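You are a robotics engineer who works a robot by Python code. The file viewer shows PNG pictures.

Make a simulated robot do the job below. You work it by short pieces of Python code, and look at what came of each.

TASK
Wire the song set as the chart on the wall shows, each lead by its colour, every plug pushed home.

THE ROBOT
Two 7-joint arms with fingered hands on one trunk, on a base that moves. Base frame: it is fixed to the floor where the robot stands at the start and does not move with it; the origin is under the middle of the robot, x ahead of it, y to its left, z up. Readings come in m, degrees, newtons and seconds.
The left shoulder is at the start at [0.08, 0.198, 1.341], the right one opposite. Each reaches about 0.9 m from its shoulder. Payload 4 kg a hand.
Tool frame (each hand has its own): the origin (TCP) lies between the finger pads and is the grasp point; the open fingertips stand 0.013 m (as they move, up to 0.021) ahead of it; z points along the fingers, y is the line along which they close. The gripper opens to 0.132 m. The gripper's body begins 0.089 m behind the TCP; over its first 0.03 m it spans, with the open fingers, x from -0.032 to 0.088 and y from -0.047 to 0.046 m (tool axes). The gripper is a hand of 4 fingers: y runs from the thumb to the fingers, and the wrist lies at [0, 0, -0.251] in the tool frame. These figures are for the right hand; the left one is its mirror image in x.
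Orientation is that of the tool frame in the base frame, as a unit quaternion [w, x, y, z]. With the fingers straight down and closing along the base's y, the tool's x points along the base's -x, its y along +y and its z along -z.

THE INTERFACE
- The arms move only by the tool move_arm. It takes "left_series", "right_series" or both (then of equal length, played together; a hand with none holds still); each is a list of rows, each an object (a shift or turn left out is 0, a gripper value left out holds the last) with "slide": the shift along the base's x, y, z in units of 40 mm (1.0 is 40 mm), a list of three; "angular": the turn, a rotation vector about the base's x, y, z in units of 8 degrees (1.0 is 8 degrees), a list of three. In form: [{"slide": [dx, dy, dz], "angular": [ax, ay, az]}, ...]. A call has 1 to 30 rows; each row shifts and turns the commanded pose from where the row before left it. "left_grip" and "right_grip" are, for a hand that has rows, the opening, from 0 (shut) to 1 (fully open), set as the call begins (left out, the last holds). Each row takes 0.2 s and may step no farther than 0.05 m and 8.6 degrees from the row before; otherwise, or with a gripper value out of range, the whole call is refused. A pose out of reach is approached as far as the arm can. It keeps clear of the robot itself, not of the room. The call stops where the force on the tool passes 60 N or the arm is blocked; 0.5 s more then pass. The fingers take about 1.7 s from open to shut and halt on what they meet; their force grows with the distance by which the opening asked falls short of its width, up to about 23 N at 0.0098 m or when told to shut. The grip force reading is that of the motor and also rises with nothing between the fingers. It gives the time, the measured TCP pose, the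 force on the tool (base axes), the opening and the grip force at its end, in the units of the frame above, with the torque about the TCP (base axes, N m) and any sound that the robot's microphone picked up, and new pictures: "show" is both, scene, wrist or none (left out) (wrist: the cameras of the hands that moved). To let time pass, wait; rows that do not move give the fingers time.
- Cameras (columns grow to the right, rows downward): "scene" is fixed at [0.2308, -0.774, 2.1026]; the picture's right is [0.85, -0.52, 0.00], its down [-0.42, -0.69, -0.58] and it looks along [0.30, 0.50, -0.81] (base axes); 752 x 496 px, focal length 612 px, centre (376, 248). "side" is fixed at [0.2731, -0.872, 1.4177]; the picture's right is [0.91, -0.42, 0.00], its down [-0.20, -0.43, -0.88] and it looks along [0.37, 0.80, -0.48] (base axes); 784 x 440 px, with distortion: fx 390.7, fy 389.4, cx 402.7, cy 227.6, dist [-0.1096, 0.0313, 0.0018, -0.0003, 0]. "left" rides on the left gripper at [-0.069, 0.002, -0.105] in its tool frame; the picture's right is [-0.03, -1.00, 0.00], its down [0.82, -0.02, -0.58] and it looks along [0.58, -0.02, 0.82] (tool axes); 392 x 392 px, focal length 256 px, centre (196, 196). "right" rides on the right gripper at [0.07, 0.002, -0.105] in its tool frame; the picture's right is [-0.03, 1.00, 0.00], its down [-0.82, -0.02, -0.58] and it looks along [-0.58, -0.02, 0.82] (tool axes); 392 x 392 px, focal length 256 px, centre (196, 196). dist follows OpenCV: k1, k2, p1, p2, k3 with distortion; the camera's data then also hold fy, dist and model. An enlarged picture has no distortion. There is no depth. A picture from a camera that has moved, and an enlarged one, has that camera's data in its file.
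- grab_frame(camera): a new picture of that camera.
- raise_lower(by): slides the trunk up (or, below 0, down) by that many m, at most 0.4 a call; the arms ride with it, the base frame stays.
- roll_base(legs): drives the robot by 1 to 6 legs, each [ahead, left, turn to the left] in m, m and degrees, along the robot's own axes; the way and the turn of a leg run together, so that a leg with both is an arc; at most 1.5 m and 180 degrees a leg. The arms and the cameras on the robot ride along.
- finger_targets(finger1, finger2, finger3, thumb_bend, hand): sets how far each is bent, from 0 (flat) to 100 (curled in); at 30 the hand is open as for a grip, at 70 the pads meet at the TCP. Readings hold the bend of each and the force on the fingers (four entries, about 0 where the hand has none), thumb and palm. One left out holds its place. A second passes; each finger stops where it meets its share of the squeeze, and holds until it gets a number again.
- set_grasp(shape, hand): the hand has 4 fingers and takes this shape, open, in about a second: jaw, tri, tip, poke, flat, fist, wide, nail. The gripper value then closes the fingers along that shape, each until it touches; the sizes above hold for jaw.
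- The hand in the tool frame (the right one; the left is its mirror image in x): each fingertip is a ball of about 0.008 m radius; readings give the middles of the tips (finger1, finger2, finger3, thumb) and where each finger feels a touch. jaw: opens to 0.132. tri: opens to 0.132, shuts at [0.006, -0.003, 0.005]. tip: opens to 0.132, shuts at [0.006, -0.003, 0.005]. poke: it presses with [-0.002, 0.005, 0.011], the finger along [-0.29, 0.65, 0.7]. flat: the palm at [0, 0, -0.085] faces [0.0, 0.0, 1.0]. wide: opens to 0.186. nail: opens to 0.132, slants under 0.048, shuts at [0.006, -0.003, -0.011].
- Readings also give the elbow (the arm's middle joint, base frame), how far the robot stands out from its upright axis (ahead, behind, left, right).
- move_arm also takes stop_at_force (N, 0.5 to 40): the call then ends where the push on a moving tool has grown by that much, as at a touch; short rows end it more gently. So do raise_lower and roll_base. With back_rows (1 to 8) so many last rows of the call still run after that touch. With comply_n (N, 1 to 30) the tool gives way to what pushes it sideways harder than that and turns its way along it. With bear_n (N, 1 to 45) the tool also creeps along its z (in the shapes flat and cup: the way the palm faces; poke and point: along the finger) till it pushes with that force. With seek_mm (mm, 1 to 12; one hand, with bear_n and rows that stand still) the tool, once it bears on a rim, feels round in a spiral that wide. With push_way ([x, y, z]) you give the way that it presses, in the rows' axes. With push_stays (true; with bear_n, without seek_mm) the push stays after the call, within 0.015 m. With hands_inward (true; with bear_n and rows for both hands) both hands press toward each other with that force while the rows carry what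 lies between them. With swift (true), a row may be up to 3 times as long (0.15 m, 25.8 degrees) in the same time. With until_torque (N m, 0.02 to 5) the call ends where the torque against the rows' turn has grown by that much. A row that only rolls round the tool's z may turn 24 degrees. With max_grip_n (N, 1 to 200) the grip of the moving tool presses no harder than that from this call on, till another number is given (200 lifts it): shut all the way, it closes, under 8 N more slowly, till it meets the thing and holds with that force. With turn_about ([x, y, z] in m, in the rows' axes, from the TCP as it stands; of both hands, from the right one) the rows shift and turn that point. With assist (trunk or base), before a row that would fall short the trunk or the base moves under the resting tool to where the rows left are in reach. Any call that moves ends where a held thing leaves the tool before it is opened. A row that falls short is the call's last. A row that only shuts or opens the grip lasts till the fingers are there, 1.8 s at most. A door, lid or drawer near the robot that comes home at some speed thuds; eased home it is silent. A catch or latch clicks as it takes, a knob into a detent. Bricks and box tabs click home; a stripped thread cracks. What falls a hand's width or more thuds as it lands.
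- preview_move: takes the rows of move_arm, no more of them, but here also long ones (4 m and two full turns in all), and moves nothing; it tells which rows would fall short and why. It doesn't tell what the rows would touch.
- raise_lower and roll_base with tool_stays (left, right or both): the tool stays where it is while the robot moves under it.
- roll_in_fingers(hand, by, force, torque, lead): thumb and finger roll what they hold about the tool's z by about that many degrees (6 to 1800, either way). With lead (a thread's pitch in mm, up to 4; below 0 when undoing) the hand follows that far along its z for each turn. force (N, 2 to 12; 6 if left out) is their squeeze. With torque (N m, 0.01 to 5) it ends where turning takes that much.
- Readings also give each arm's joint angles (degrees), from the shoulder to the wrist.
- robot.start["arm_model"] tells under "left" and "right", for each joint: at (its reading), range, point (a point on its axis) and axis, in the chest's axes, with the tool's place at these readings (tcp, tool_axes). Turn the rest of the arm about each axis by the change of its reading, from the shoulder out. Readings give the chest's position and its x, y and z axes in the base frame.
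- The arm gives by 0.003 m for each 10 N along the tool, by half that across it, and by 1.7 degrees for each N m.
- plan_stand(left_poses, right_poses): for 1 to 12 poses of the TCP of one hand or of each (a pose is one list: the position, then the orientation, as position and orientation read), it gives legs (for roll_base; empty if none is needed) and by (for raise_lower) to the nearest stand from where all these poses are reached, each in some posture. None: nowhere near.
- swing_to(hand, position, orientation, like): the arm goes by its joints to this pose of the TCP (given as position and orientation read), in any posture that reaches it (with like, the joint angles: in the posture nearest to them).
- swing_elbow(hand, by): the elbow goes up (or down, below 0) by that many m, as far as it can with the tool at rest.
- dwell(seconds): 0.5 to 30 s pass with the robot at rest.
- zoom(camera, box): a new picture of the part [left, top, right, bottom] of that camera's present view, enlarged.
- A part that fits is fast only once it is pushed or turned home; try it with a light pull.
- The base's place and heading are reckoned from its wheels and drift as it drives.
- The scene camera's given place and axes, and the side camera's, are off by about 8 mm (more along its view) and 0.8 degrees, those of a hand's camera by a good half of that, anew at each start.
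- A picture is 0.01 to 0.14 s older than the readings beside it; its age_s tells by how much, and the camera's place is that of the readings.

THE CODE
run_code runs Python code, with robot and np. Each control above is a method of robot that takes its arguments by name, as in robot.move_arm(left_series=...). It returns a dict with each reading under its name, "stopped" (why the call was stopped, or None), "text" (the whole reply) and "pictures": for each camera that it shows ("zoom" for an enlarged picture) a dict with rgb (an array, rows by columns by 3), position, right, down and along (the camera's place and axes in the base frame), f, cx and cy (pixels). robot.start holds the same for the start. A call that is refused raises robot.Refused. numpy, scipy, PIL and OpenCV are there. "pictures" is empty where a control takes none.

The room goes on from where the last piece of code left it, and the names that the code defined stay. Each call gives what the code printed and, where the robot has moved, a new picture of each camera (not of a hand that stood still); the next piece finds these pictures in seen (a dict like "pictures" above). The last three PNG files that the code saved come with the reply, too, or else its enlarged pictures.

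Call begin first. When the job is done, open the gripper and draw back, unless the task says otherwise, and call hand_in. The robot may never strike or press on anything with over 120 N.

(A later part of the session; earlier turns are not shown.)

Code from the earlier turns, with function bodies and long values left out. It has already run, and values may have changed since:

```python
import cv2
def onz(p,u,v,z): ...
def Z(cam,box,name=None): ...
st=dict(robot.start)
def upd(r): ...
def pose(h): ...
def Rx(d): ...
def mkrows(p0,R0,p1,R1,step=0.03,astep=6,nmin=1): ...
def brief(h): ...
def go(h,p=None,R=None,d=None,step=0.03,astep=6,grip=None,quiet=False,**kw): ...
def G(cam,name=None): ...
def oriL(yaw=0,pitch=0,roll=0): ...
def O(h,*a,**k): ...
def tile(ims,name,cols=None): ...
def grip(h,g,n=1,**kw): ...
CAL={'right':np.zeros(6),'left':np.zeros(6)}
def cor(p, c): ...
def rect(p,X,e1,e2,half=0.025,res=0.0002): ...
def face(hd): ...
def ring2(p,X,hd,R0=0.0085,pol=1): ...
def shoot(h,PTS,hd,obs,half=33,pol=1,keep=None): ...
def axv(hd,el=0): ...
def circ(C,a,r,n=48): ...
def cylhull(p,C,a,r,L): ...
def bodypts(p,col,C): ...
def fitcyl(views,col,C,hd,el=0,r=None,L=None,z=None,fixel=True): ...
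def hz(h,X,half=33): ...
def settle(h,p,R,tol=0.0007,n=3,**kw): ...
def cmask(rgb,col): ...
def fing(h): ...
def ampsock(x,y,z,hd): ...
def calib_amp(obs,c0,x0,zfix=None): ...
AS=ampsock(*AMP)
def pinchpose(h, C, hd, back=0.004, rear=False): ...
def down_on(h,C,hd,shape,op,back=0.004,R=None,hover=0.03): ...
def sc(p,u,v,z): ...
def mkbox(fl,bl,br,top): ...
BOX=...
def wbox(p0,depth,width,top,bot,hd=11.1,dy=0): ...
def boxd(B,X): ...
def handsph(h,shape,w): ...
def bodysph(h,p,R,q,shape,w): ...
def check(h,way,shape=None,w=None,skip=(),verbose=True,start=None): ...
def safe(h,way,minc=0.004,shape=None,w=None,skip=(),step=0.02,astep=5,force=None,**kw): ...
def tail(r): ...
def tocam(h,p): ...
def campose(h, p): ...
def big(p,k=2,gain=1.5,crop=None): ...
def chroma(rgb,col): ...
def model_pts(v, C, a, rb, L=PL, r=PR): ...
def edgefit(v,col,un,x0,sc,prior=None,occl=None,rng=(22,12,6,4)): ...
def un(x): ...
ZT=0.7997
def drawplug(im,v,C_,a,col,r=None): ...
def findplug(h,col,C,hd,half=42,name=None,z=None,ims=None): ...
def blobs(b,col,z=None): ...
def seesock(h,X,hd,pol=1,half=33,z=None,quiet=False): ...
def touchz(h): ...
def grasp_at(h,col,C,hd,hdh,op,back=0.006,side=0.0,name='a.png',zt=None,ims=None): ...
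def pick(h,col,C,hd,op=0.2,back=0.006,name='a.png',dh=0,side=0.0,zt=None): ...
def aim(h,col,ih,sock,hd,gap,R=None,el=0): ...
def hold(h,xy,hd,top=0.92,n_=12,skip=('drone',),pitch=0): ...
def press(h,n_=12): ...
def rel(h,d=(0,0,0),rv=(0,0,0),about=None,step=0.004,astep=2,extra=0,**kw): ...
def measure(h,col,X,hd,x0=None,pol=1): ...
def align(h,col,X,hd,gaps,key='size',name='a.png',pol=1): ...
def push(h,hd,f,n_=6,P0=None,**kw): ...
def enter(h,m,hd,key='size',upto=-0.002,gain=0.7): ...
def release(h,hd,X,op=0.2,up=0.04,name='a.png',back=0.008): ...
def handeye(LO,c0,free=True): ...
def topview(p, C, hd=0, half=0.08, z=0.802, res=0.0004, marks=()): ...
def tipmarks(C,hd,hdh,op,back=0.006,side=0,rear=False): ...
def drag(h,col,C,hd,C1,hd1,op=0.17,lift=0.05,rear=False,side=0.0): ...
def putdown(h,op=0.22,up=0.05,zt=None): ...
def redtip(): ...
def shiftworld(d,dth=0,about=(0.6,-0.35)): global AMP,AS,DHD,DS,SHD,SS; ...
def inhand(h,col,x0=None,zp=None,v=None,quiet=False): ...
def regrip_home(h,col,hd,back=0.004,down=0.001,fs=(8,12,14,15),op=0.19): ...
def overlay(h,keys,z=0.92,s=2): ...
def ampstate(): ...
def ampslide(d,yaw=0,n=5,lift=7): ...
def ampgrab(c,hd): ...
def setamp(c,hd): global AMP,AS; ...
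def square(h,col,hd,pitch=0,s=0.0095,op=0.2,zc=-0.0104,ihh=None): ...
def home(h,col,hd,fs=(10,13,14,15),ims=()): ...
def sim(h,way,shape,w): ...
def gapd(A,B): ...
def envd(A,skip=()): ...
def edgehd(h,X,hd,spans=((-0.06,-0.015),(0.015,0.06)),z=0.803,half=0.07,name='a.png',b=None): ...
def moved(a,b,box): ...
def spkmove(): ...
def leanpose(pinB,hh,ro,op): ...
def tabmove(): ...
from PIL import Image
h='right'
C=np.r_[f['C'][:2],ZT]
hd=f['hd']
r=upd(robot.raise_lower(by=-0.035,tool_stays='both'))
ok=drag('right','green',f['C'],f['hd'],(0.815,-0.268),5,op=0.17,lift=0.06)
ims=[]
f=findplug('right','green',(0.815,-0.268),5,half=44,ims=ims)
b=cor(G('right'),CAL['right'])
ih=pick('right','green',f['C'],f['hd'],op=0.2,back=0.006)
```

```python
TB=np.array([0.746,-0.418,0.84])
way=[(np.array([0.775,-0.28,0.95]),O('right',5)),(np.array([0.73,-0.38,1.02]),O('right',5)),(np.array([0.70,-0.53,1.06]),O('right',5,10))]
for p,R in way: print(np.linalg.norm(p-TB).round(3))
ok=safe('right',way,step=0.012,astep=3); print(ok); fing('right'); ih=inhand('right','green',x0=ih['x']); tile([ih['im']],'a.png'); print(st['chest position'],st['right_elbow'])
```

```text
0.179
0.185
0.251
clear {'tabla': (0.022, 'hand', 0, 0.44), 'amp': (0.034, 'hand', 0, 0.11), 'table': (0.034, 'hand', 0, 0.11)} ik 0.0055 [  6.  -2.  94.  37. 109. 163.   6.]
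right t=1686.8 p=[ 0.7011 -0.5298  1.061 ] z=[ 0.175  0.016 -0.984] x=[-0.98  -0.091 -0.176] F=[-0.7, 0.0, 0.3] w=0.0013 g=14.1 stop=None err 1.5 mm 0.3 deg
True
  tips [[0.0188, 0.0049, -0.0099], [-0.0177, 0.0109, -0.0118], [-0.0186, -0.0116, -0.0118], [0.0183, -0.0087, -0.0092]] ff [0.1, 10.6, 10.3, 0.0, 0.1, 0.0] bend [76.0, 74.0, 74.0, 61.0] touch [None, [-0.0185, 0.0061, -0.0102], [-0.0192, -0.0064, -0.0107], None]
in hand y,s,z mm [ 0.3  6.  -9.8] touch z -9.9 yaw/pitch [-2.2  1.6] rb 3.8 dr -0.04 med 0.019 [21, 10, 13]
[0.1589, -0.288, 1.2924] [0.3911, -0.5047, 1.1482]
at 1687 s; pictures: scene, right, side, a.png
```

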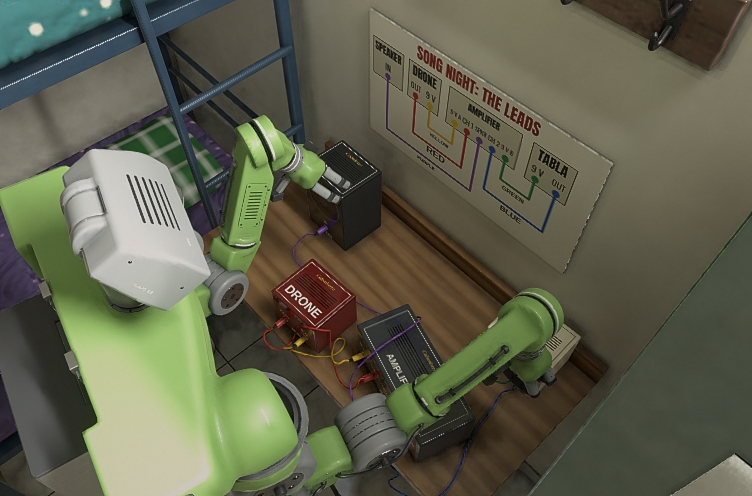

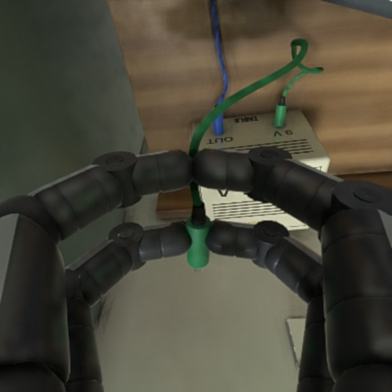

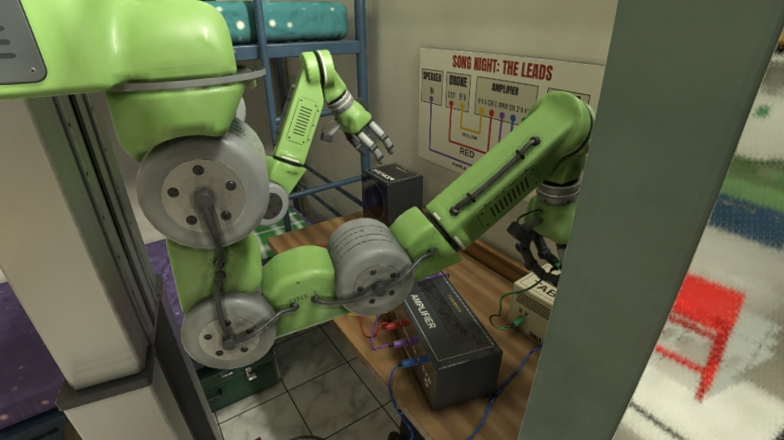

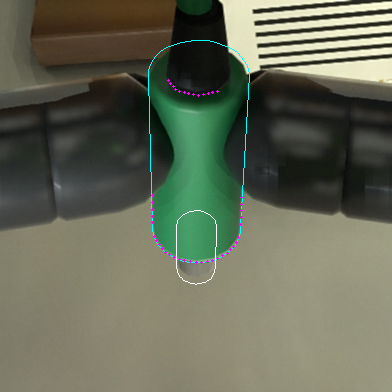

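```python
z1=Z('side',[460,255,570,365]); z2=Z('right',[185,10,345,170])
tile([cv2.resize(big(z1,1,1.8),(700,int(700*z1['rgb'].shape[0]/z1['rgb'].shape[1]))),cv2.resize(big(z2,1,1.6),(700,700))],'a.png')
print(z1['rgb'].shape,z2['rgb'].shape)
```

```text
(443, 784, 3) (392, 392, 3)
at 1687 s; pictures: a.png
```

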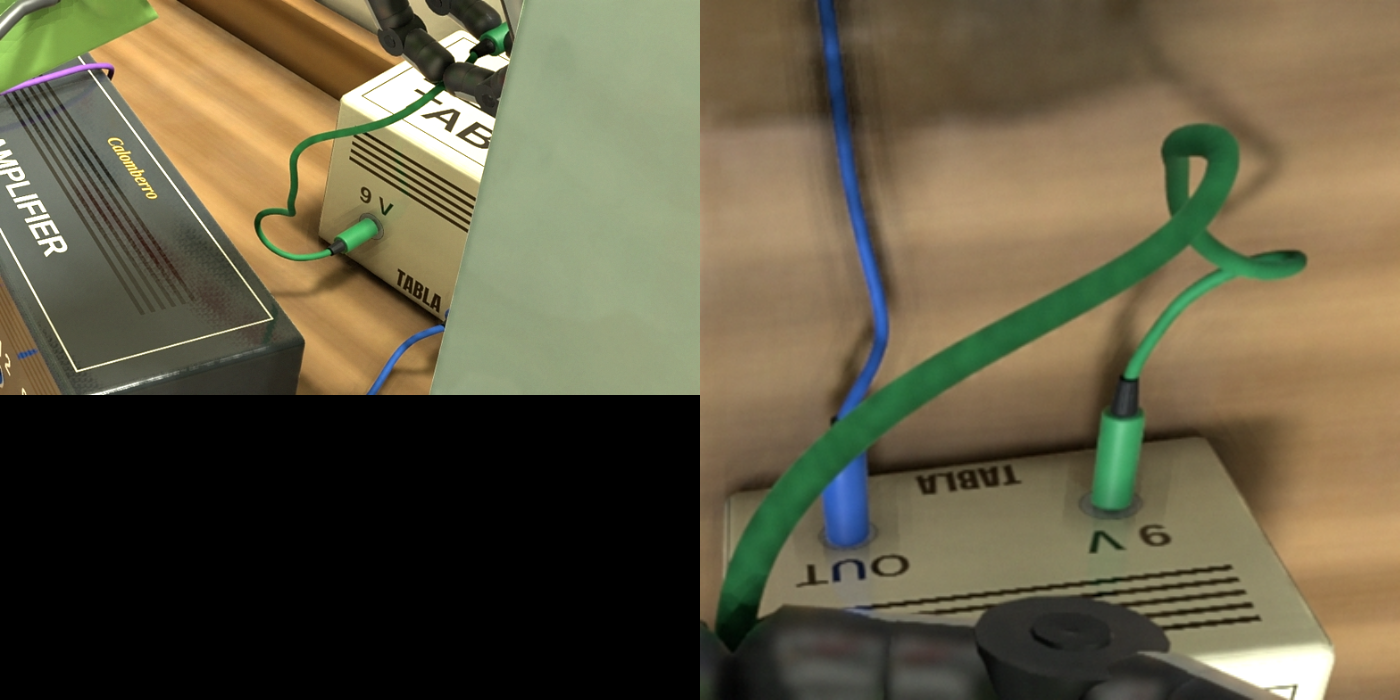

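```python
r=upd(robot.raise_lower(by=0.04,tool_stays='both')); print(r['stopped'],st['chest position'])
ok=safe('right',[(np.array([0.705,-0.56,1.08]),O('right',5,15))],step=0.008,astep=3); fing('right')
c=BOX['amp']['c']; hd=BOX['amp']['hd']
way=[(np.array([0.60,-0.10,1.08]),oriL(-20,15)),(np.array([0.59,-0.24,1.02]),oriL(-60,0)),(np.r_[c,0.99],oriL(hd-90))]
check('left',way)
check('left',way+[(np.r_[c,0.897],oriL(hd-90))],'wide',0.87*0.186)
check('left',way+[(np.r_[c,0.897],oriL(hd-90)),(np.array([0.657,-0.345,0.90]),oriL(-91)),(np.array([0.657,-0.345,0.97]),oriL(-91))],'wide',0.87*0.186,skip=('amp',))
```

```text
None [0.1589, -0.2883, 1.2956]
clear {} ik 0.0 [ 11.  -4.  90.  45. 116. 157.   8.]
right t=1690.9 p=[ 0.7054 -0.5608  1.0817] z=[ 0.261  0.023 -0.965] x=[-0.962 -0.082 -0.262] F=[-0.2, -0.1, 0.2] w=0.001 g=13.4 stop=None err 1.9 mm 0.2 deg
  tips [[0.0188, 0.0049, -0.0099], [-0.0177, 0.0109, -0.0118], [-0.0186, -0.0116, -0.0118], [0.0176, -0.0081, -0.0095]] ff [0.0, 10.6, 10.4, 0.0, 0.0, 0.0] bend [76.0, 74.0, 74.0, 61.0] touch [None, [-0.018, 0.006, -0.0092], [-0.0189, -0.0068, -0.0102], None]
clear {} ik 0.0299 [-38.  -5.  86.  36. 111. 158. -38.]
clear {'amp': (0.003, 'hand', 3, 1.0)} ik 0.0299 [-38.  -6.  66.  50. 124. 143. -25.]
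clear {'tabla': (0.028, 'hand', 5, 0.25)} ik 0.0299 [-31.   8.  74.  31. 121. 147. -29.]
at 1691 s; pictures: scene, right, side
```

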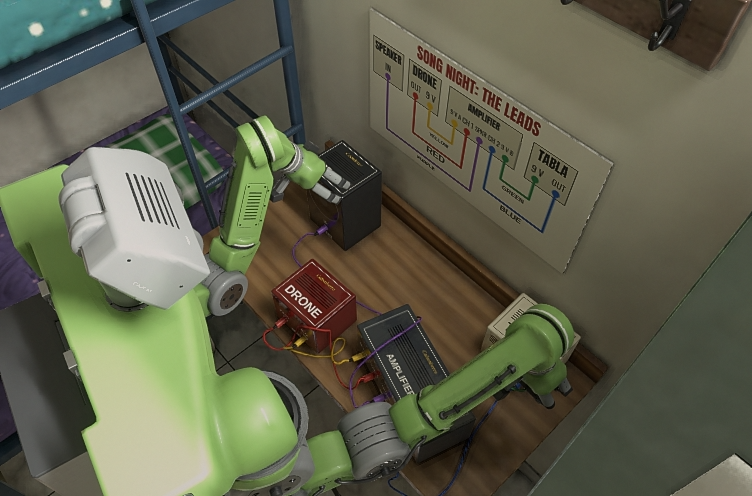

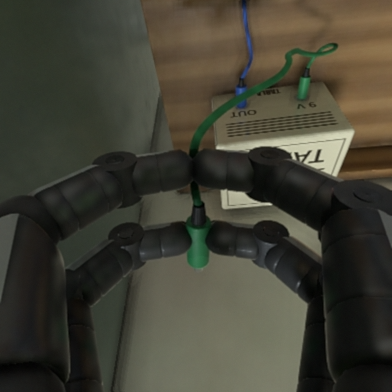

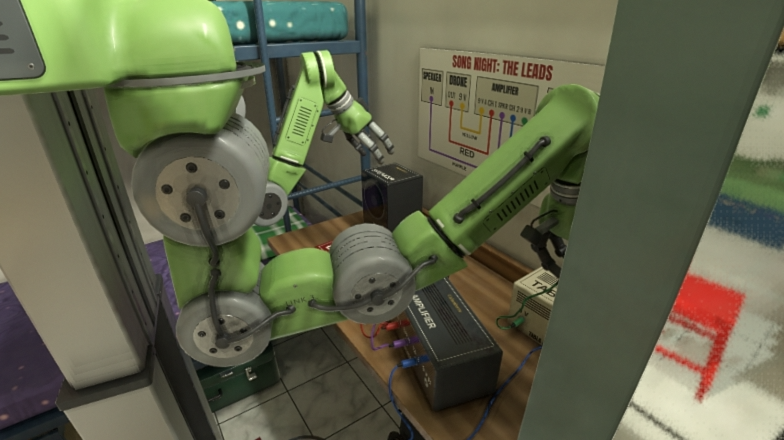

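```python
r=upd(robot.raise_lower(by=0.05,tool_stays='both')); print(r['text'][:600]); print(st['chest position'],st['trunk travel left (down, up)'])
way=[(np.array([0.60,-0.10,1.06]),oriL(-20,20)),(np.array([0.595,-0.24,1.00]),oriL(-60,0)),(np.r_[c,0.98],oriL(hd-90))]
for k in(1,2,3): check('left',way[:k])
```

```text
time: 1692.7
left_position: [0.6161, 0.0141, 1.1302]
left_orientation: [-0.027, 0.95, 0.085, 0.298]
left_ft_force: [0.0, -0.2, -1.2]
left_ft_torque: [-0.01, 0.03, -0.01]
left_width: 0.0657
left_grasp_force: 0.0
left_shape: jaw
left_bend: [50.0, 50.0, 50.0, 50.0]
left_finger forces: [0.0, 0.1, 0.0, 0.0, 0.0, 0.1]
left_fingertips: [[-0.0183, 0.0401, 0.0053], [0.0189, 0.0412, 0.0047], [0.0186, -0.0401, 0.0041], [-0.0175, -0.0411, 0.0057]]
left_joint angles: [18.9, -31.3, 84.9, 97.7, 116.1, 158.6, 16.2]
left_elbow: [0.3001, -0.0691, 1.0842]
right_position: [0.7069, -0.5608, 1.0796]
right_orientati
[0.1591, -0.2876, 1.2992] [-0.709, 0.131]
clear {} ik 0.0 [  5. -41.  94.  83. 116. 162.  -1.]
clear {} ik 0.0127 [-22. -25.  94.  51. 107. 163. -21.]
clear {} ik 0.0127 [-38.  -6.  83.  39. 112. 157. -36.]
at 1693 s; pictures: scene, side
```

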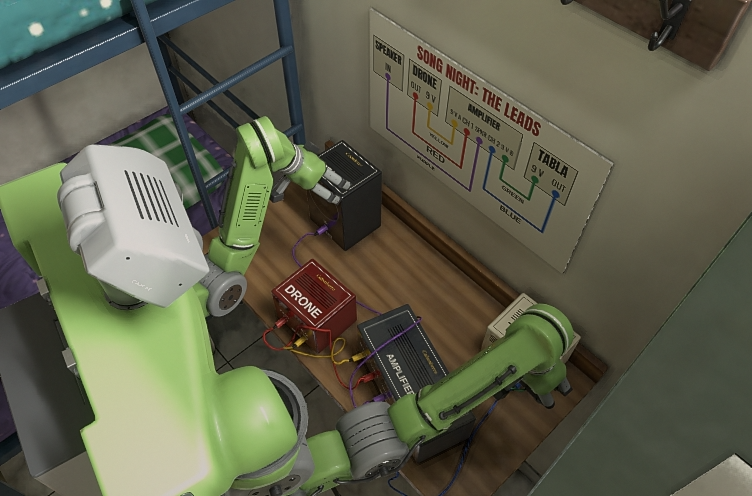

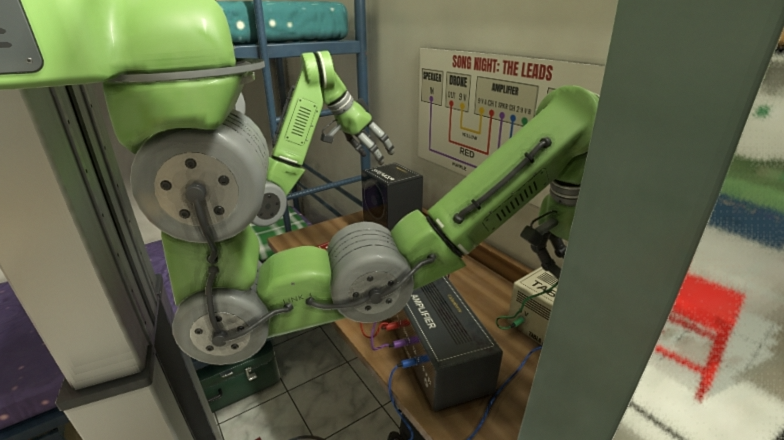

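```python
print(r['text'][600:].split('arm_model')[0][-900:])
p0,R0_=pose('left'); rows=[]
for p1,R1 in way: rows+=mkrows(p0,R0_,p1,R1,0.05,8); p0,R0_=np.array(p1,float),R1
print(len(rows),robot.preview_move(left_series=rows)['text'])
```

```text
on: [0.132, -0.042, 0.99, 0.007]
right_ft_force: [-0.2, 0.2, 0.7]
right_ft_torque: [-0.05, 0.0, 0.03]
right_width: 0.001
right_grasp_force: 13.9
right_shape: nail
right_bend: [76.0, 74.0, 74.0, 61.0]
right_finger forces: [0.0, 10.6, 10.4, 0.1, 0.0, 0.1]
right_fingertips: [[0.0188, 0.0049, -0.0099], [-0.0177, 0.0109, -0.0118], [-0.0186, -0.0116, -0.0118], [0.0176, -0.0081, -0.0095]]
right_touch: [-, [-0.0177, 0.0063, -0.0106], [-0.0186, -0.0061, -0.0094], -]
right_joint angles: [11.0, -5.6, 90.8, 45.0, 118.5, 155.2, 10.3]
right_elbow: [0.3843, -0.513, 1.1545]
right hand out of reach, approached as far as the arm can: row 1
trunk travel left (down, up): [-0.709, 0.131]
robot x, y, heading: [0.1545, -0.2848, -0.2]
stands out: [0.579, 0.275, 0.372, 0.336]
chest position: [0.1591, -0.2876, 1.2992]
chest axes: [[1.0, -0.0047, -0.0018], [0.0047, 1.0, 0.0], [0.0018, 0.0, 1.0]]
stops so far: 2
16 left hand would fall short: row 4, 5, 6, 7, 8, 9, 10, 11 (row 4: the arm would meet the robot's body; short by 0.025 m and 6.0 degrees; another posture of the arm reaches the last pose; with assist the robot looks for a place from which the rows are in reach)
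left fingertips at the last pose, as now bent (base frame): [[0.55, -0.345, 0.973], [0.545, -0.38, 0.973], [0.625, -0.39, 0.973], [0.63, -0.354, 0.972]]
at 1693 s; pictures: scene, side
```

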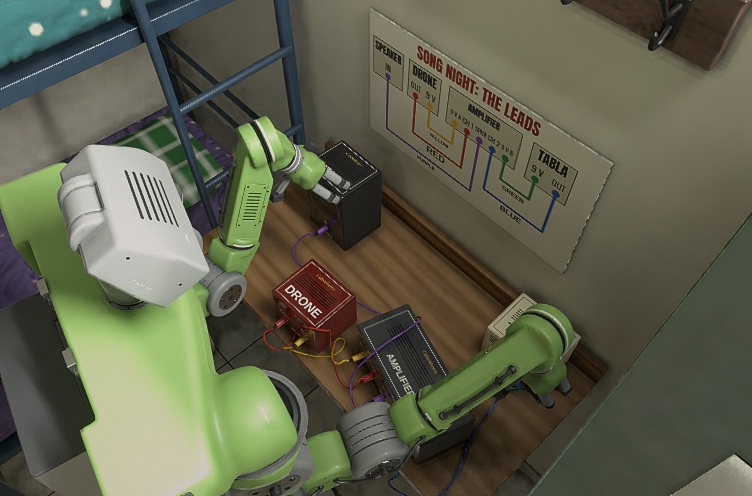

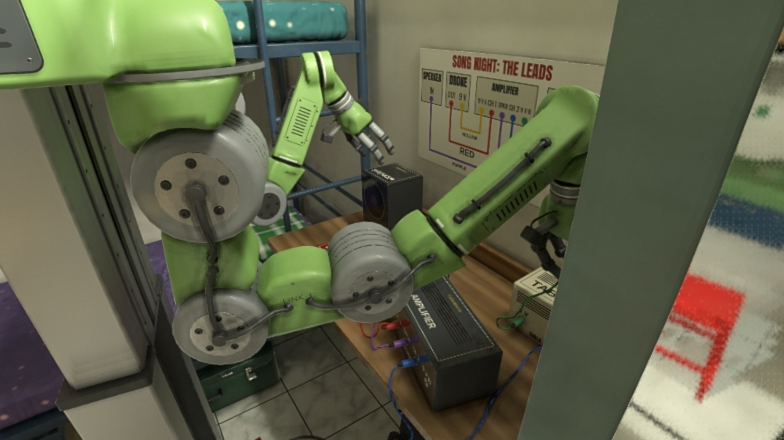

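```python
r=upd(robot.roll_base(legs=[[-0.05,0,0]],tool_stays='right')); print(r['stopped'],st['robot x, y, heading'],brief('right'),[l for l in r['text'].split('\n') if 'reach' in l or 'lean' in l])
r=upd(robot.raise_lower(by=0.04,tool_stays='right')); print(r['stopped'],st['chest position'],brief('right'),[l for l in r['text'].split('\n') if 'reach' in l or 'lean' in l]); fing('right')
p0,R0_=pose('left'); print(p0); rows=[]
for p1,R1 in way: rows+=mkrows(p0,R0_,p1,R1,0.05,8); p0,R0_=np.array(p1,float),R1
print(len(rows),robot.preview_move(left_series=rows)['text']); check('left',way)
```

```text
None [0.1091, -0.2932, -0.4] right t=1694.9 p=[ 0.7069 -0.5611  1.0795] z=[ 0.263  0.023 -0.965] x=[-0.961 -0.08  -0.264] F=[-1.1, -0.9, -0.4] w=0.001 g=13.8 stop=None []
None [0.1114, -0.2884, 1.3302] right t=1696.1 p=[ 0.7076 -0.5599  1.0787] z=[ 0.261  0.025 -0.965] x=[-0.962 -0.079 -0.262] F=[-0.6, 0.2, -0.1] w=0.001 g=13.9 stop=None []
  tips [[0.0188, 0.0049, -0.0099], [-0.0177, 0.0109, -0.0118], [-0.0186, -0.0116, -0.0118], [0.0176, -0.0081, -0.0095]] ff [0.1, 10.6, 10.3, 0.0, 0.1, 0.0] bend [75.0, 74.0, 74.0, 61.0] touch [None, [-0.0176, 0.0059, -0.0104], [-0.0182, -0.0055, -0.0097], None]
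[0.5671 0.014  1.1684]
16 every row is in reach
left fingertips at the last pose, as now bent (base frame): [[0.55, -0.344, 0.975], [0.544, -0.38, 0.975], [0.625, -0.39, 0.975], [0.63, -0.354, 0.974]]
clear {} ik 0.0 [-34.   5.  70.  36. 123. 145. -30.]
at 1696 s; pictures: scene, left, side
```

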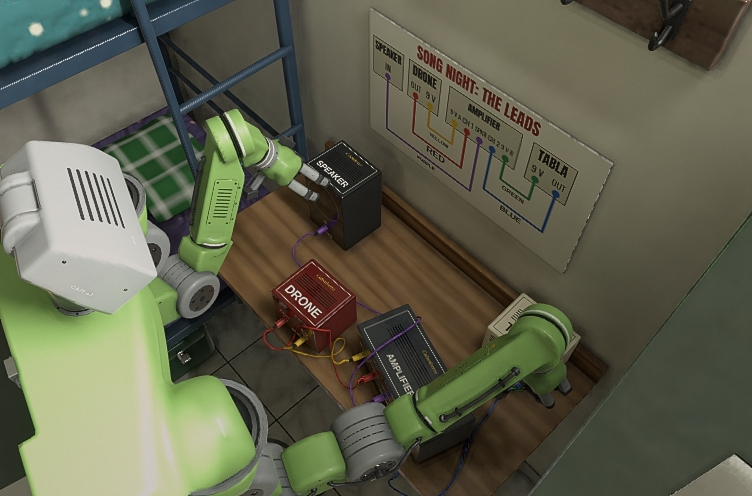

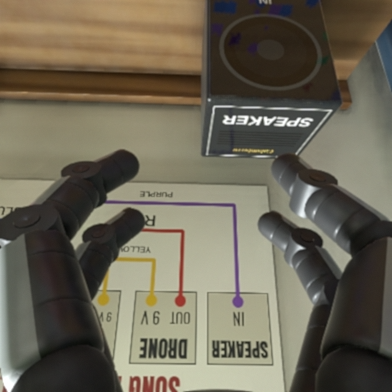

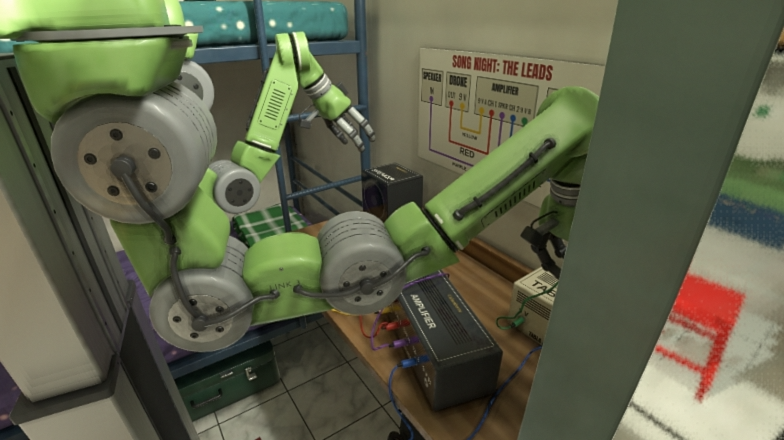

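```python
ok=safe('left',way); print(ok)
if ok:
    upd(robot.set_grasp(shape='wide',hand='left')); grip('left',0.87,max_grip_n=200); print(brief('left')); fing('left')
    Image.fromarray(overlay('left',['amp','tabla'],z=0.915,s=2)).save('a.png')
fing('right')
```

```text
clear {} ik 0.0 [-34.   5.  70.  36. 123. 145. -30.]
left t=1703.6 p=[ 0.5895 -0.366   0.9774] z=[-0.004  0.004 -1.   ] x=[-0.119 -0.993 -0.004] F=[0.2, 0.1, 0.1] w=0.0657 g=0.1 stop=None err 3.4 mm 0.3 deg
True
left t=1705.8 p=[ 0.59   -0.3665  0.9777] z=[-0.004  0.004 -1.   ] x=[-0.119 -0.993 -0.004] F=[0.0, -0.2, 0.4] w=0.1615 g=0.1 stop=None
  tips [[-0.0175, 0.0895, -0.0042], [0.0173, 0.0887, -0.0034], [0.018, -0.0888, -0.0045], [-0.018, -0.0894, -0.0035]] ff [0.1, 0.0, 0.0, 0.1, 0.0, 0.0] bend [16.0, 17.0, 16.0, 8.0] touch [None, [0.0182, 0.0054, -0.0088], [0.0195, -0.0058, -0.0096], None]
  tips [[0.0188, 0.0049, -0.0099], [-0.0177, 0.0109, -0.0118], [-0.0186, -0.0116, -0.0118], [0.0176, -0.0081, -0.0095]] ff [0.0, 10.6, 10.3, 0.0, 0.1, 0.0] bend [76.0, 74.0, 74.0, 61.0] touch [None, [-0.0186, 0.006, -0.0101], [-0.0196, -0.0059, -0.0103], None]
at 1706 s; pictures: scene, left, side, a.png
```

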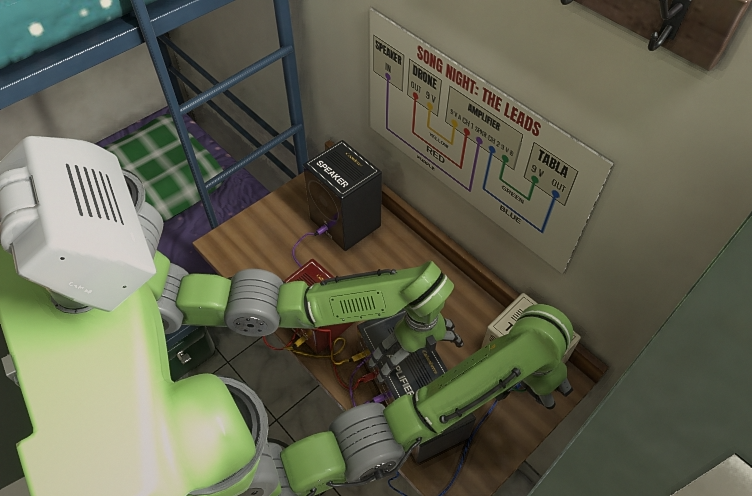

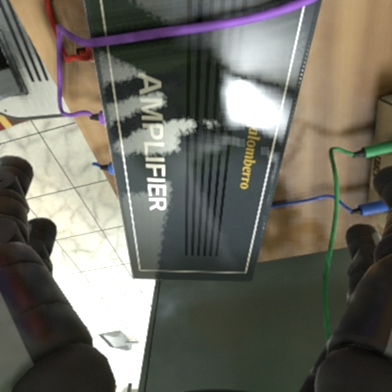

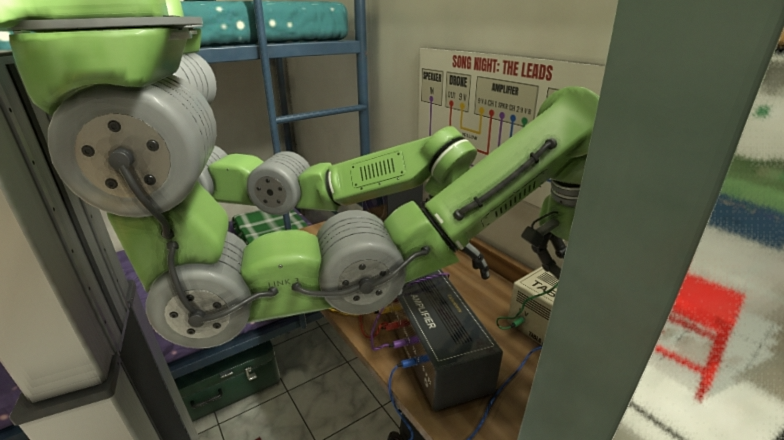

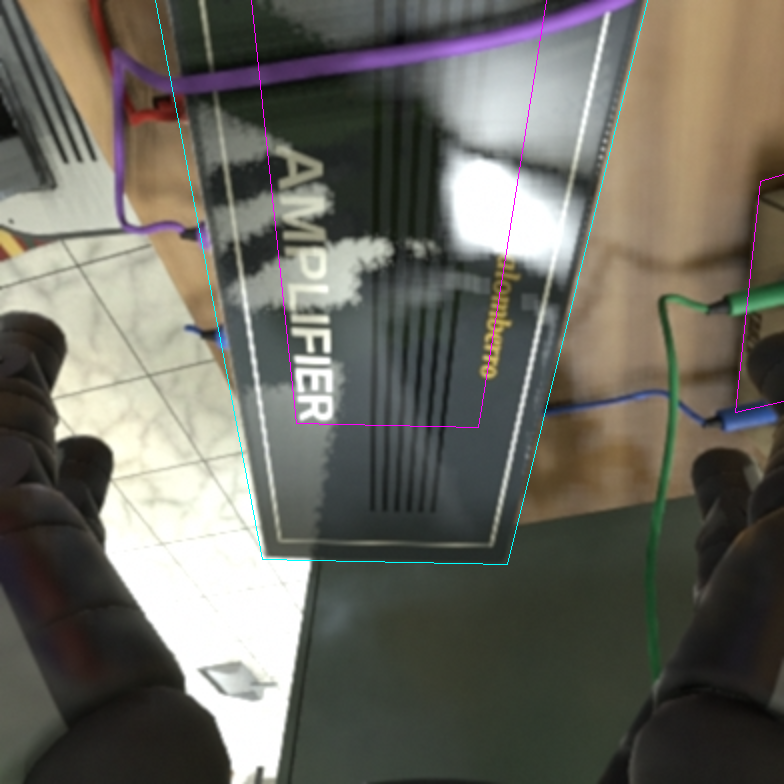

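```python
b=cor(G('left'),CAL['left'])
print('purple at front edge',onz(b,88,42,0.918),onz(b,60,30,0.90), 'front edge',onz(b,100,100,0.915),onz(b,128,250,0.915),'back',onz(b,300,100,0.915),onz(b,261,250,0.915))
AH='left'
def ampstate():
    P,R=pose(AH); T=st[AH+'_touch']
    W=[P+R@np.array(t) for t in T[:4] if t is not None]
    print('  edges x,y,z',[tuple(round(float(x),4) for x in w) for w in W],'F',st[AH+'_ft_force'],'T',st[AH+'_ft_torque'],'ff',st[AH+'_finger forces'][:5]); return W
def ampgrab(c,hd):
    R=O(AH,hd+(90 if AH=='right' else -90)); t=np.r_[c[:2],0.897]
    go(AH,t+[0,0,0.04],R,quiet=True); settle(AH,t+[0,0,0.04],R,tol=0.0015,n=2); r=go(AH,t,R,step=0.006,stop_at_force=4,quiet=True); assert not r['stopped']
    grip(AH,0.3,n=8,max_grip_n=200); ampstate()
def ampslide(d,yaw=0,n=5,lift=7):
    sg=np.sign(d[0]); u=np.array([d[0],d[1],0])/np.linalg.norm(d); up=0
    rel(AH,u*0.008+[0,0,0.003],[0,-3*sg,0],step=0.002); ampstate(); up=0.003
    for i in range(n):
        dz=float(np.clip((lift+st[AH+'_ft_force'][2])*0.0004,-0.001,0.003)); up+=dz
        r=rel(AH,np.r_[d[:2],0]/n+[0,0,dz],[0,0,yaw/n],step=0.003,stop_at_force=20); W=ampstate()
        if r['stopped'] or len(W)<4 or max(w[2] for w in W)>0.922 or pose(AH)[0][2]>0.909: print('stop'); break
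    rel(AH,-u*0.008+[0,0,-min(up,0.005)],[0,2.5*sg,0],step=0.002,extra=1); return ampstate()
```

```text
purple at front edge [ 0.5328 -0.2946  0.918 ] [ 0.5113 -0.2875  0.9   ] front edge [ 0.5287 -0.3267  0.915 ] [ 0.5127 -0.4647  0.915 ] back [ 0.6571 -0.3386  0.915 ] [ 0.6393 -0.476   0.915 ]
at 1706 s; pictures: none, as the robot has not moved
```

```python
ampgrab(np.array([0.5887,-0.367]),-6.9)
W=ampslide(np.array([0.030,0.010]),yaw=2.5,n=5,lift=7)
print(brief('left')); fing('right')
Image.fromarray(overlay('left',['amp','tabla'],z=0.915,s=2)).save('a.png')
```

```text
edges x,y,z [(0.5251, -0.3414, 0.914), (0.5199, -0.3769, 0.914), (0.6482, -0.3925, 0.914), (0.6547, -0.3568, 0.9143)] F [-2.9, -0.3, 4.3] T [0.01, 0.23, 0.01] ff [25.6, 26.6, 25.6, 0.0, 21.3]
  edges x,y,z [(0.5246, -0.3397, 0.9144), (0.5202, -0.3757, 0.9141), (0.6488, -0.3909, 0.9143), (0.6541, -0.3551, 0.9148)] F [-11.3, -5.7, -1.2] T [0.2, 1.21, 0.11] ff [27.2, 28.2, 23.6, 0.1, 17.8]
  edges x,y,z [(0.5284, -0.3391, 0.9143), (0.5243, -0.376, 0.9146), (0.6536, -0.3898, 0.8951), (0.6566, -0.3546, 0.9139)] F [-14.3, -9.0, -4.8] T [0.13, 0.71, 0.04] ff [27.8, 28.6, 23.8, 0.0, 16.8]
  edges x,y,z [(0.5362, -0.3359, 0.9156), (0.5317, -0.3724, 0.9161), (0.6605, -0.3856, 0.8959), (0.6647, -0.3509, 0.9154)] F [-15.1, -7.0, -5.7] T [0.14, 0.54, 0.11] ff [27.3, 27.9, 23.7, 0.0, 16.0]
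  edges x,y,z [(0.5399, -0.3349, 0.9138), (0.5354, -0.3698, 0.9148), (0.6656, -0.3822, 0.897), (0.669, -0.3475, 0.9007)] F [-14.5, -7.9, -4.0] T [0.13, 0.5, 0.0] ff [27.0, 27.9, 23.2, 0.0, 15.7]
  edges x,y,z [(0.5465, -0.3331, 0.9138), (0.5429, -0.3691, 0.9144), (0.6729, -0.3801, 0.8983), (0.6761, -0.3442, 0.9035)] F [-14.9, -6.4, -5.0] T [0.13, 0.32, 0.02] ff [26.4, 27.2, 23.2, 0.0, 15.4]
  edges x,y,z [(0.5512, -0.3315, 0.9157), (0.5471, -0.3691, 0.9167), (0.6779, -0.3781, 0.9018), (0.68, -0.3428, 0.9064)] F [-14.7, -6.6, -6.0] T [0.01, 0.47, -0.11] ff [26.4, 27.6, 22.5, 0.0, 15.5]
  edges x,y,z [(0.5522, -0.3327, 0.916), (0.5479, -0.3681, 0.915), (0.6774, -0.3785, 0.9003), (0.6812, -0.3422, 0.9053)] F [-4.9, -0.9, 2.0] T [0.02, -0.3, 0.01] ff [23.1, 24.0, 25.6, 0.0, 18.5]
left t=1719.7 p=[ 0.6179 -0.3558  0.9019] z=[ 0.02   0.005 -1.   ] x=[-0.08  -0.997 -0.006] F=[-4.9, -0.9, 2.0] w=0.1246 g=22.9 stop=None
  tips [[0.0188, 0.0049, -0.0099], [-0.0177, 0.0109, -0.0118], [-0.0186, -0.0116, -0.0118], [0.0176, -0.0081, -0.0095]] ff [0.0, 10.5, 10.4, 0.0, 0.0, 0.0] bend [76.0, 74.0, 74.0, 61.0] touch [None, [-0.0181, 0.0063, -0.0104], [-0.0193, -0.0062, -0.0102], None]
at 1720 s; pictures: scene, left, side, a.png
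```

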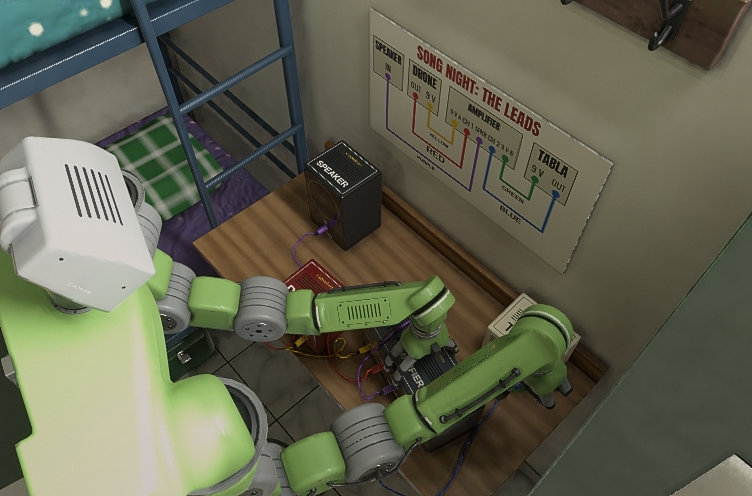

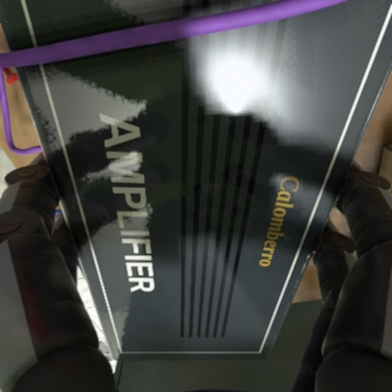

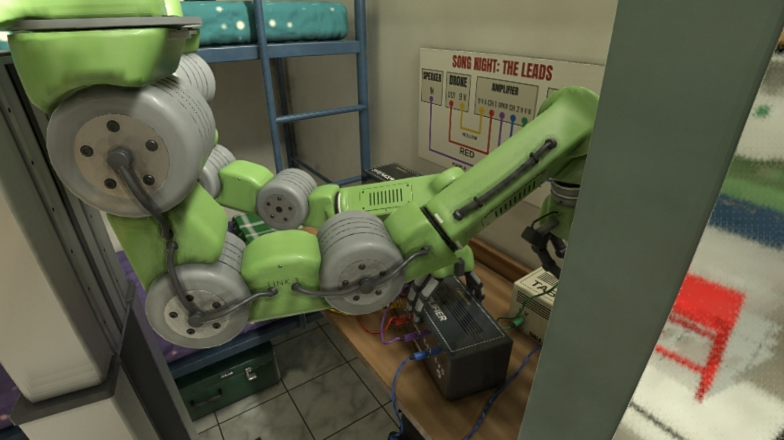

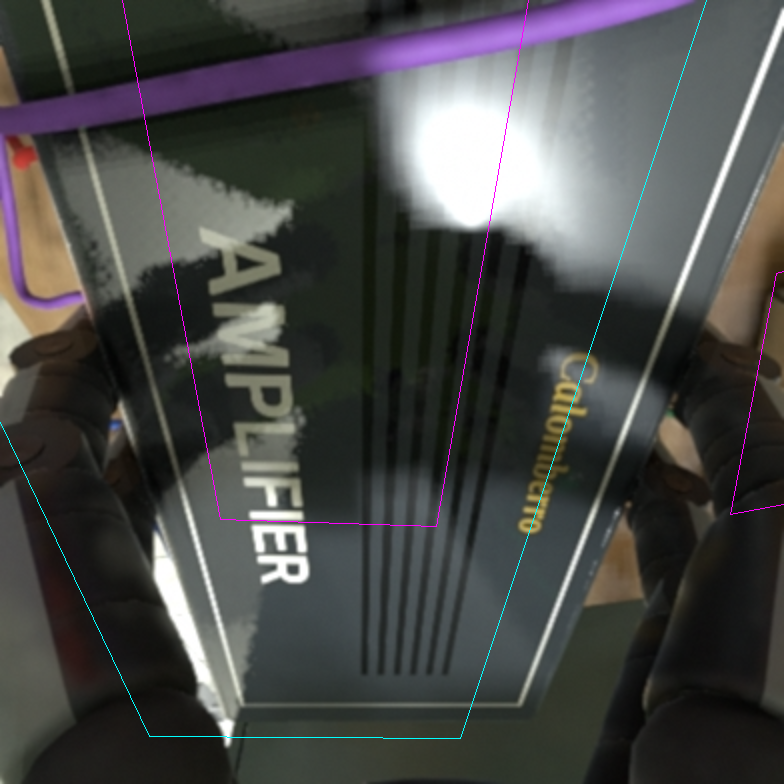

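```python
grip('left',0.85,n=3)
b=cor(G('left'),CAL['left'])
c=np.array([0.6147,-0.3555]); setamp(c,-5.3)
ampgrab(c,-5.0)
W=ampslide(np.array([0.043,0.012]),yaw=4.5,n=7,lift=7)
print(brief('left')); fing('right')
```

```text
edges x,y,z [(0.5523, -0.3324, 0.9154), (0.5492, -0.3683, 0.9147), (0.6794, -0.3793, 0.9146), (0.6815, -0.3431, 0.9148)] F [-0.4, 0.1, 3.5] T [-0.01, 0.04, 0.05] ff [23.2, 23.0, 23.7, 0.0, 22.2]
  edges x,y,z [(0.5512, -0.332, 0.9153), (0.5473, -0.3672, 0.9156), (0.6777, -0.3785, 0.9161), (0.6816, -0.3416, 0.9155)] F [-9.7, -3.5, 0.7] T [0.04, 0.95, 0.04] ff [27.3, 27.2, 22.9, 0.0, 17.9]
  edges x,y,z [(0.5519, -0.3319, 0.9143), (0.5493, -0.3672, 0.9148), (0.6798, -0.3766, 0.9146), (0.683, -0.3411, 0.915)] F [-16.5, -7.0, -3.5] T [0.09, 0.43, -0.08] ff [28.6, 28.4, 22.2, 0.0, 16.2]
  edges x,y,z [(0.5598, -0.3291, 0.9141), (0.5561, -0.3653, 0.914), (0.6863, -0.374, 0.9136), (0.6884, -0.338, 0.9145)] F [-15.3, -5.8, -5.2] T [0.12, 0.22, -0.34] ff [27.0, 27.4, 22.2, 0.0, 16.3]
  edges x,y,z [(0.5637, -0.3283, 0.9146), (0.5622, -0.3649, 0.9153), (0.6922, -0.3716, 0.9138), (0.6946, -0.3352, 0.9036)] F [-16.5, -6.1, -5.5] T [0.1, 0.2, -0.21] ff [27.1, 27.7, 21.4, 0.0, 15.5]
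  edges x,y,z [(0.57, -0.3277, 0.9146), (0.5686, -0.3648, 0.9151), (0.6981, -0.3689, 0.9034), (0.7006, -0.333, 0.9066)] F [-15.9, -5.9, -4.3] T [0.05, 0.38, -0.35] ff [26.4, 27.4, 21.2, 0.1, 15.8]
  edges x,y,z [(0.5777, -0.3269, 0.9159), (0.5761, -0.3638, 0.9151), (0.7055, -0.367, 0.9034), (0.7083, -0.3315, 0.9074)] F [-16.2, -5.2, -5.8] T [-0.03, 0.11, -0.16] ff [25.5, 26.6, 21.0, 0.0, 16.0]
  edges x,y,z [(0.5835, -0.327, 0.914), (0.582, -0.3629, 0.915), (0.7112, -0.366, 0.9046), (0.7133, -0.3304, 0.9084)] F [-15.5, -7.7, -6.4] T [0.04, 0.13, -0.13] ff [25.5, 26.6, 21.1, 0.0, 16.0]
  edges x,y,z [(0.5892, -0.3253, 0.9158), (0.5877, -0.3621, 0.9149), (0.7183, -0.363, 0.9054), (0.7192, -0.3273, 0.909)] F [-16.5, -6.7, -4.9] T [0.03, 0.11, -0.25] ff [25.8, 26.7, 20.6, 0.0, 15.6]
  edges x,y,z [(0.5882, -0.3247, 0.9154), (0.5874, -0.3625, 0.9144), (0.7174, -0.3635, 0.9043), (0.7187, -0.3279, 0.9089)] F [-3.8, -2.6, 0.8] T [-0.01, -0.26, -0.23] ff [22.2, 22.4, 24.2, 0.0, 18.5]
left t=1738.0 p=[ 0.6549 -0.3443  0.901 ] z=[ 0.03   0.004 -1.   ] x=[-0.017 -1.    -0.004] F=[-3.8, -2.6, 0.8] w=0.1243 g=23.2 stop=None
  tips [[0.0188, 0.0049, -0.0099], [-0.0177, 0.0109, -0.0118], [-0.0186, -0.0116, -0.0118], [0.0176, -0.0081, -0.0095]] ff [0.0, 10.6, 10.3, 0.0, 0.0, 0.0] bend [76.0, 74.0, 74.0, 61.0] touch [None, [-0.018, 0.0064, -0.0102], [-0.0187, -0.0055, -0.01], None]
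at 1738 s; pictures: scene, left, side
```

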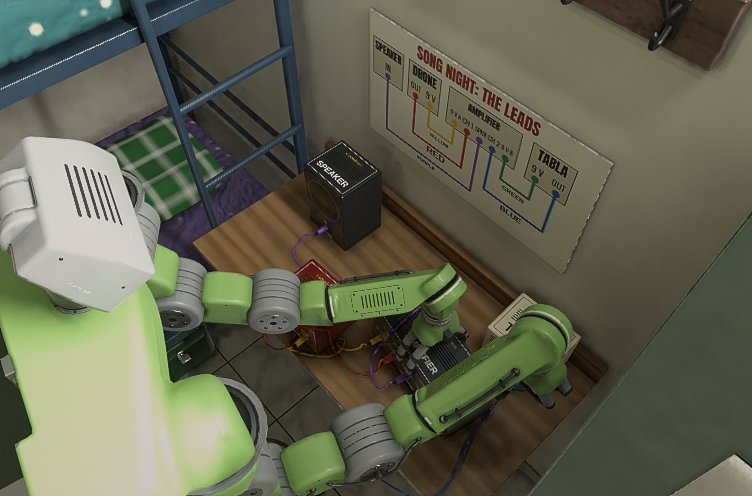

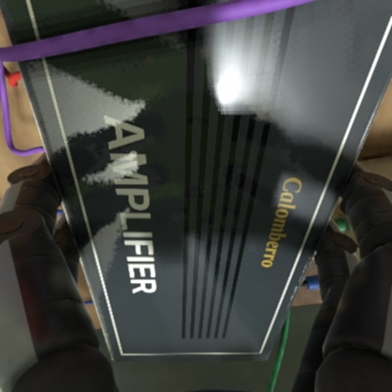

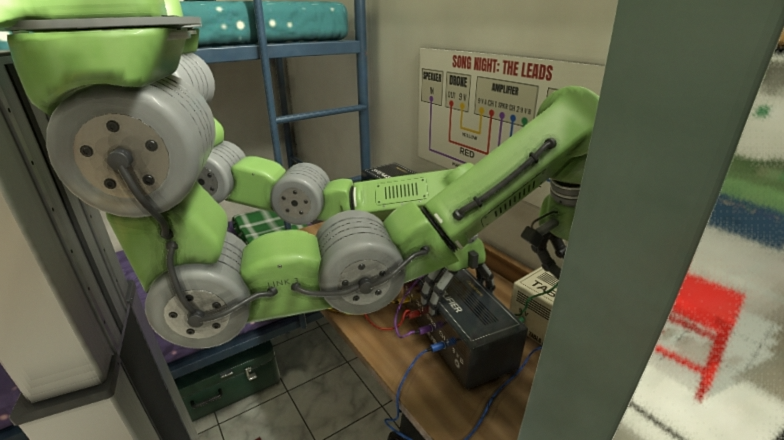

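```python
setamp(np.array([0.653,-0.3445]),-1.5)
grip('left',0.85,n=3); print(brief('left')); fing('left')
r=go('left',np.array([0.645,-0.34,0.99]),oriL(-91.5),step=0.008,stop_at_force=4)
Image.fromarray(overlay('left',['amp','tabla'],z=0.915,s=2)).save('a.png')
```

```text
left t=1740.4 p=[ 0.6545 -0.3439  0.9002] z=[ 0.026  0.005 -1.   ] x=[-0.017 -1.    -0.006] F=[-0.4, 0.3, 0.5] w=0.1582 g=0.1 stop=None
  tips [[-0.018, 0.0872, -0.0034], [0.0178, 0.0878, -0.003], [0.0178, -0.0872, -0.0025], [-0.0185, -0.0874, -0.003]] ff [0.0, 0.0, 0.0, 0.0, 0.1, 0.0] bend [18.0, 18.0, 18.0, 12.0] touch [[-0.0185, 0.0666, -0.0163], [0.0193, 0.0668, -0.0155], [0.0181, -0.0629, -0.0015], [-0.0175, -0.0637, -0.0059]]
left t=1744.5 p=[ 0.648  -0.3392  0.9917] z=[-0.01   0.001 -1.   ] x=[-0.017 -1.    -0.001] F=[0.5, 0.9, -0.3] w=0.1582 g=0.1 stop=None err 3.5 mm 0.8 deg
at 1745 s; pictures: scene, left, side, a.png
```

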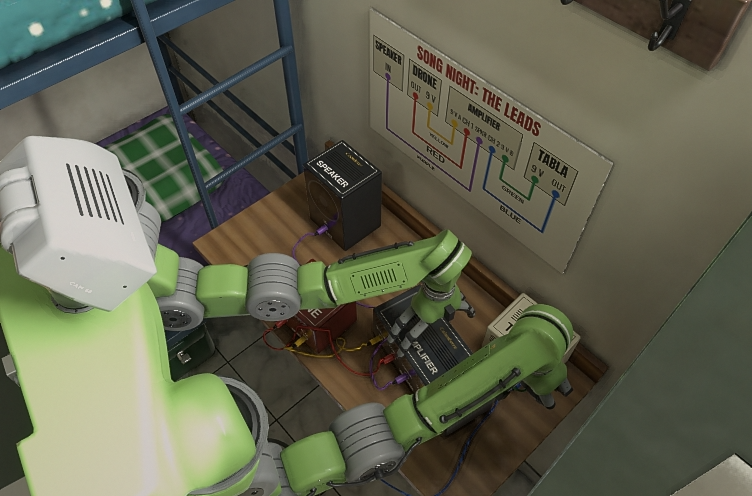

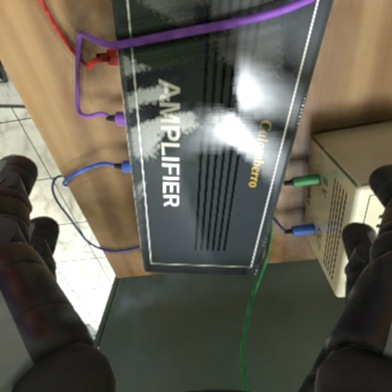

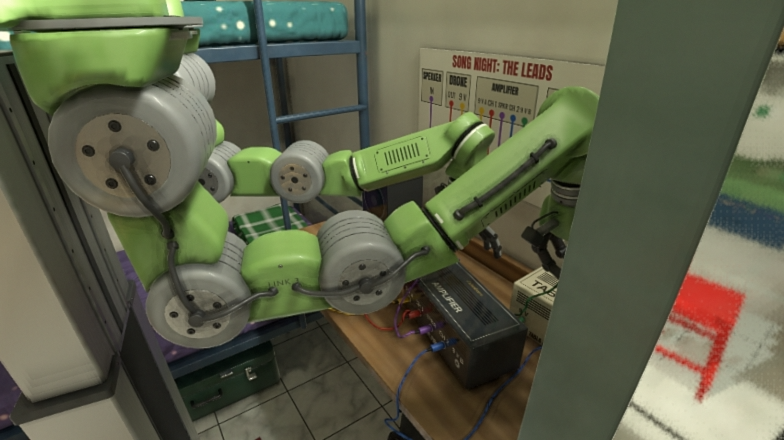

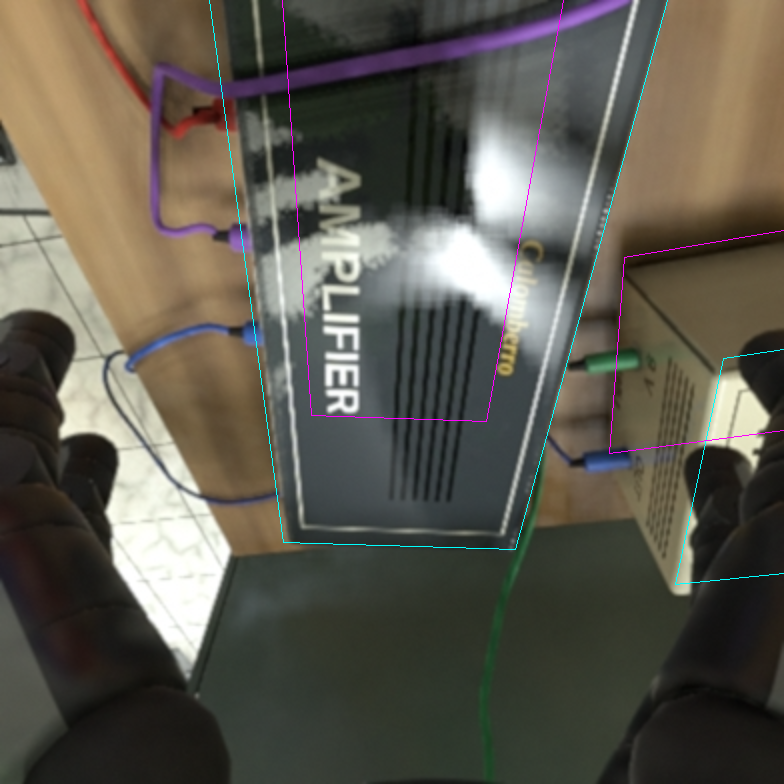

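```python
setamp(np.array([0.655,-0.3445]),-1.5)
upd(robot.set_grasp(shape='jaw',hand='left')); grip('left',0.5)
ok=safe('left',[(np.array([0.60,-0.22,1.02]),oriL(-55,5)),(np.array([0.585,-0.10,1.08]),oriL(-20,22)),(np.array([0.56,0.01,1.15]),oriL(10,35))]); print(ok)
R=O('right',-1.5)
wayG=[(np.array([0.69,-0.575,0.97]),R),(np.array([0.675,-0.57,0.90]),R),(np.array([0.56,-0.555,0.905]),R),(np.array([0.535,-0.51,0.885]),R),(np.array([0.53,-0.46,0.865]),R),aim('right','green',ih,AS['9VB'],-1.5,0.018,R=R)]
for k in range(1,7): check('right',wayG[:k])
print(wayG[-1][0],AS['9VB'])
```

```text
clear {} ik 0.0 [ 19. -43.  91.  96. 131. 141.  30.]
left t=1754.0 p=[0.5597 0.01   1.149 ] z=[ 0.565  0.104 -0.818] x=[0.806 0.143 0.575] F=[0.2, 0.5, -0.9] w=0.0658 g=0.0 stop=None err 1.0 mm 0.2 deg
True
clear {'cab': (0.021, 'hand', 0, 1.0)} ik 0.0 [ 10.  13.  57.  38. 126. 140.  28.]
clear {'amp': (0.019, 'hand', 1, 1.0), 'cab': (0.021, 'hand', 0, 1.0)} ik 0.0 [  9.   8.  53.  40. 135. 126.  37.]
clear {'amp': (0.017, 'hand', 2, 1.0), 'cab': (0.021, 'hand', 0, 1.0)} ik 0.0 [ 10. -25.  72.  60. 129. 136.  30.]
clear {'amp': (0.009, 'hand', 3, 0.33), 'cab': (0.021, 'hand', 0, 1.0)} ik 0.0 [  3. -31.  69.  68. 130. 134.  38.]
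clear {'amp': (0.009, 'hand', 3, 0.33), 'cab': (0.021, 'hand', 0, 1.0)} ik 0.0 [ -5. -31.  65.  69. 133. 130.  49.]
clear {'amp': (0.009, 'hand', 3, 0.33), 'table': (0.033, 'hand', 5, 1.0), 'cab': (0.021, 'hand', 0, 1.0)} ik 0.0 [ -6. -32.  61.  70. 139. 120.  55.]
[ 0.5225 -0.4521  0.8302] [ 0.5871 -0.4528  0.8405]
at 1754 s; pictures: scene, left, side
```

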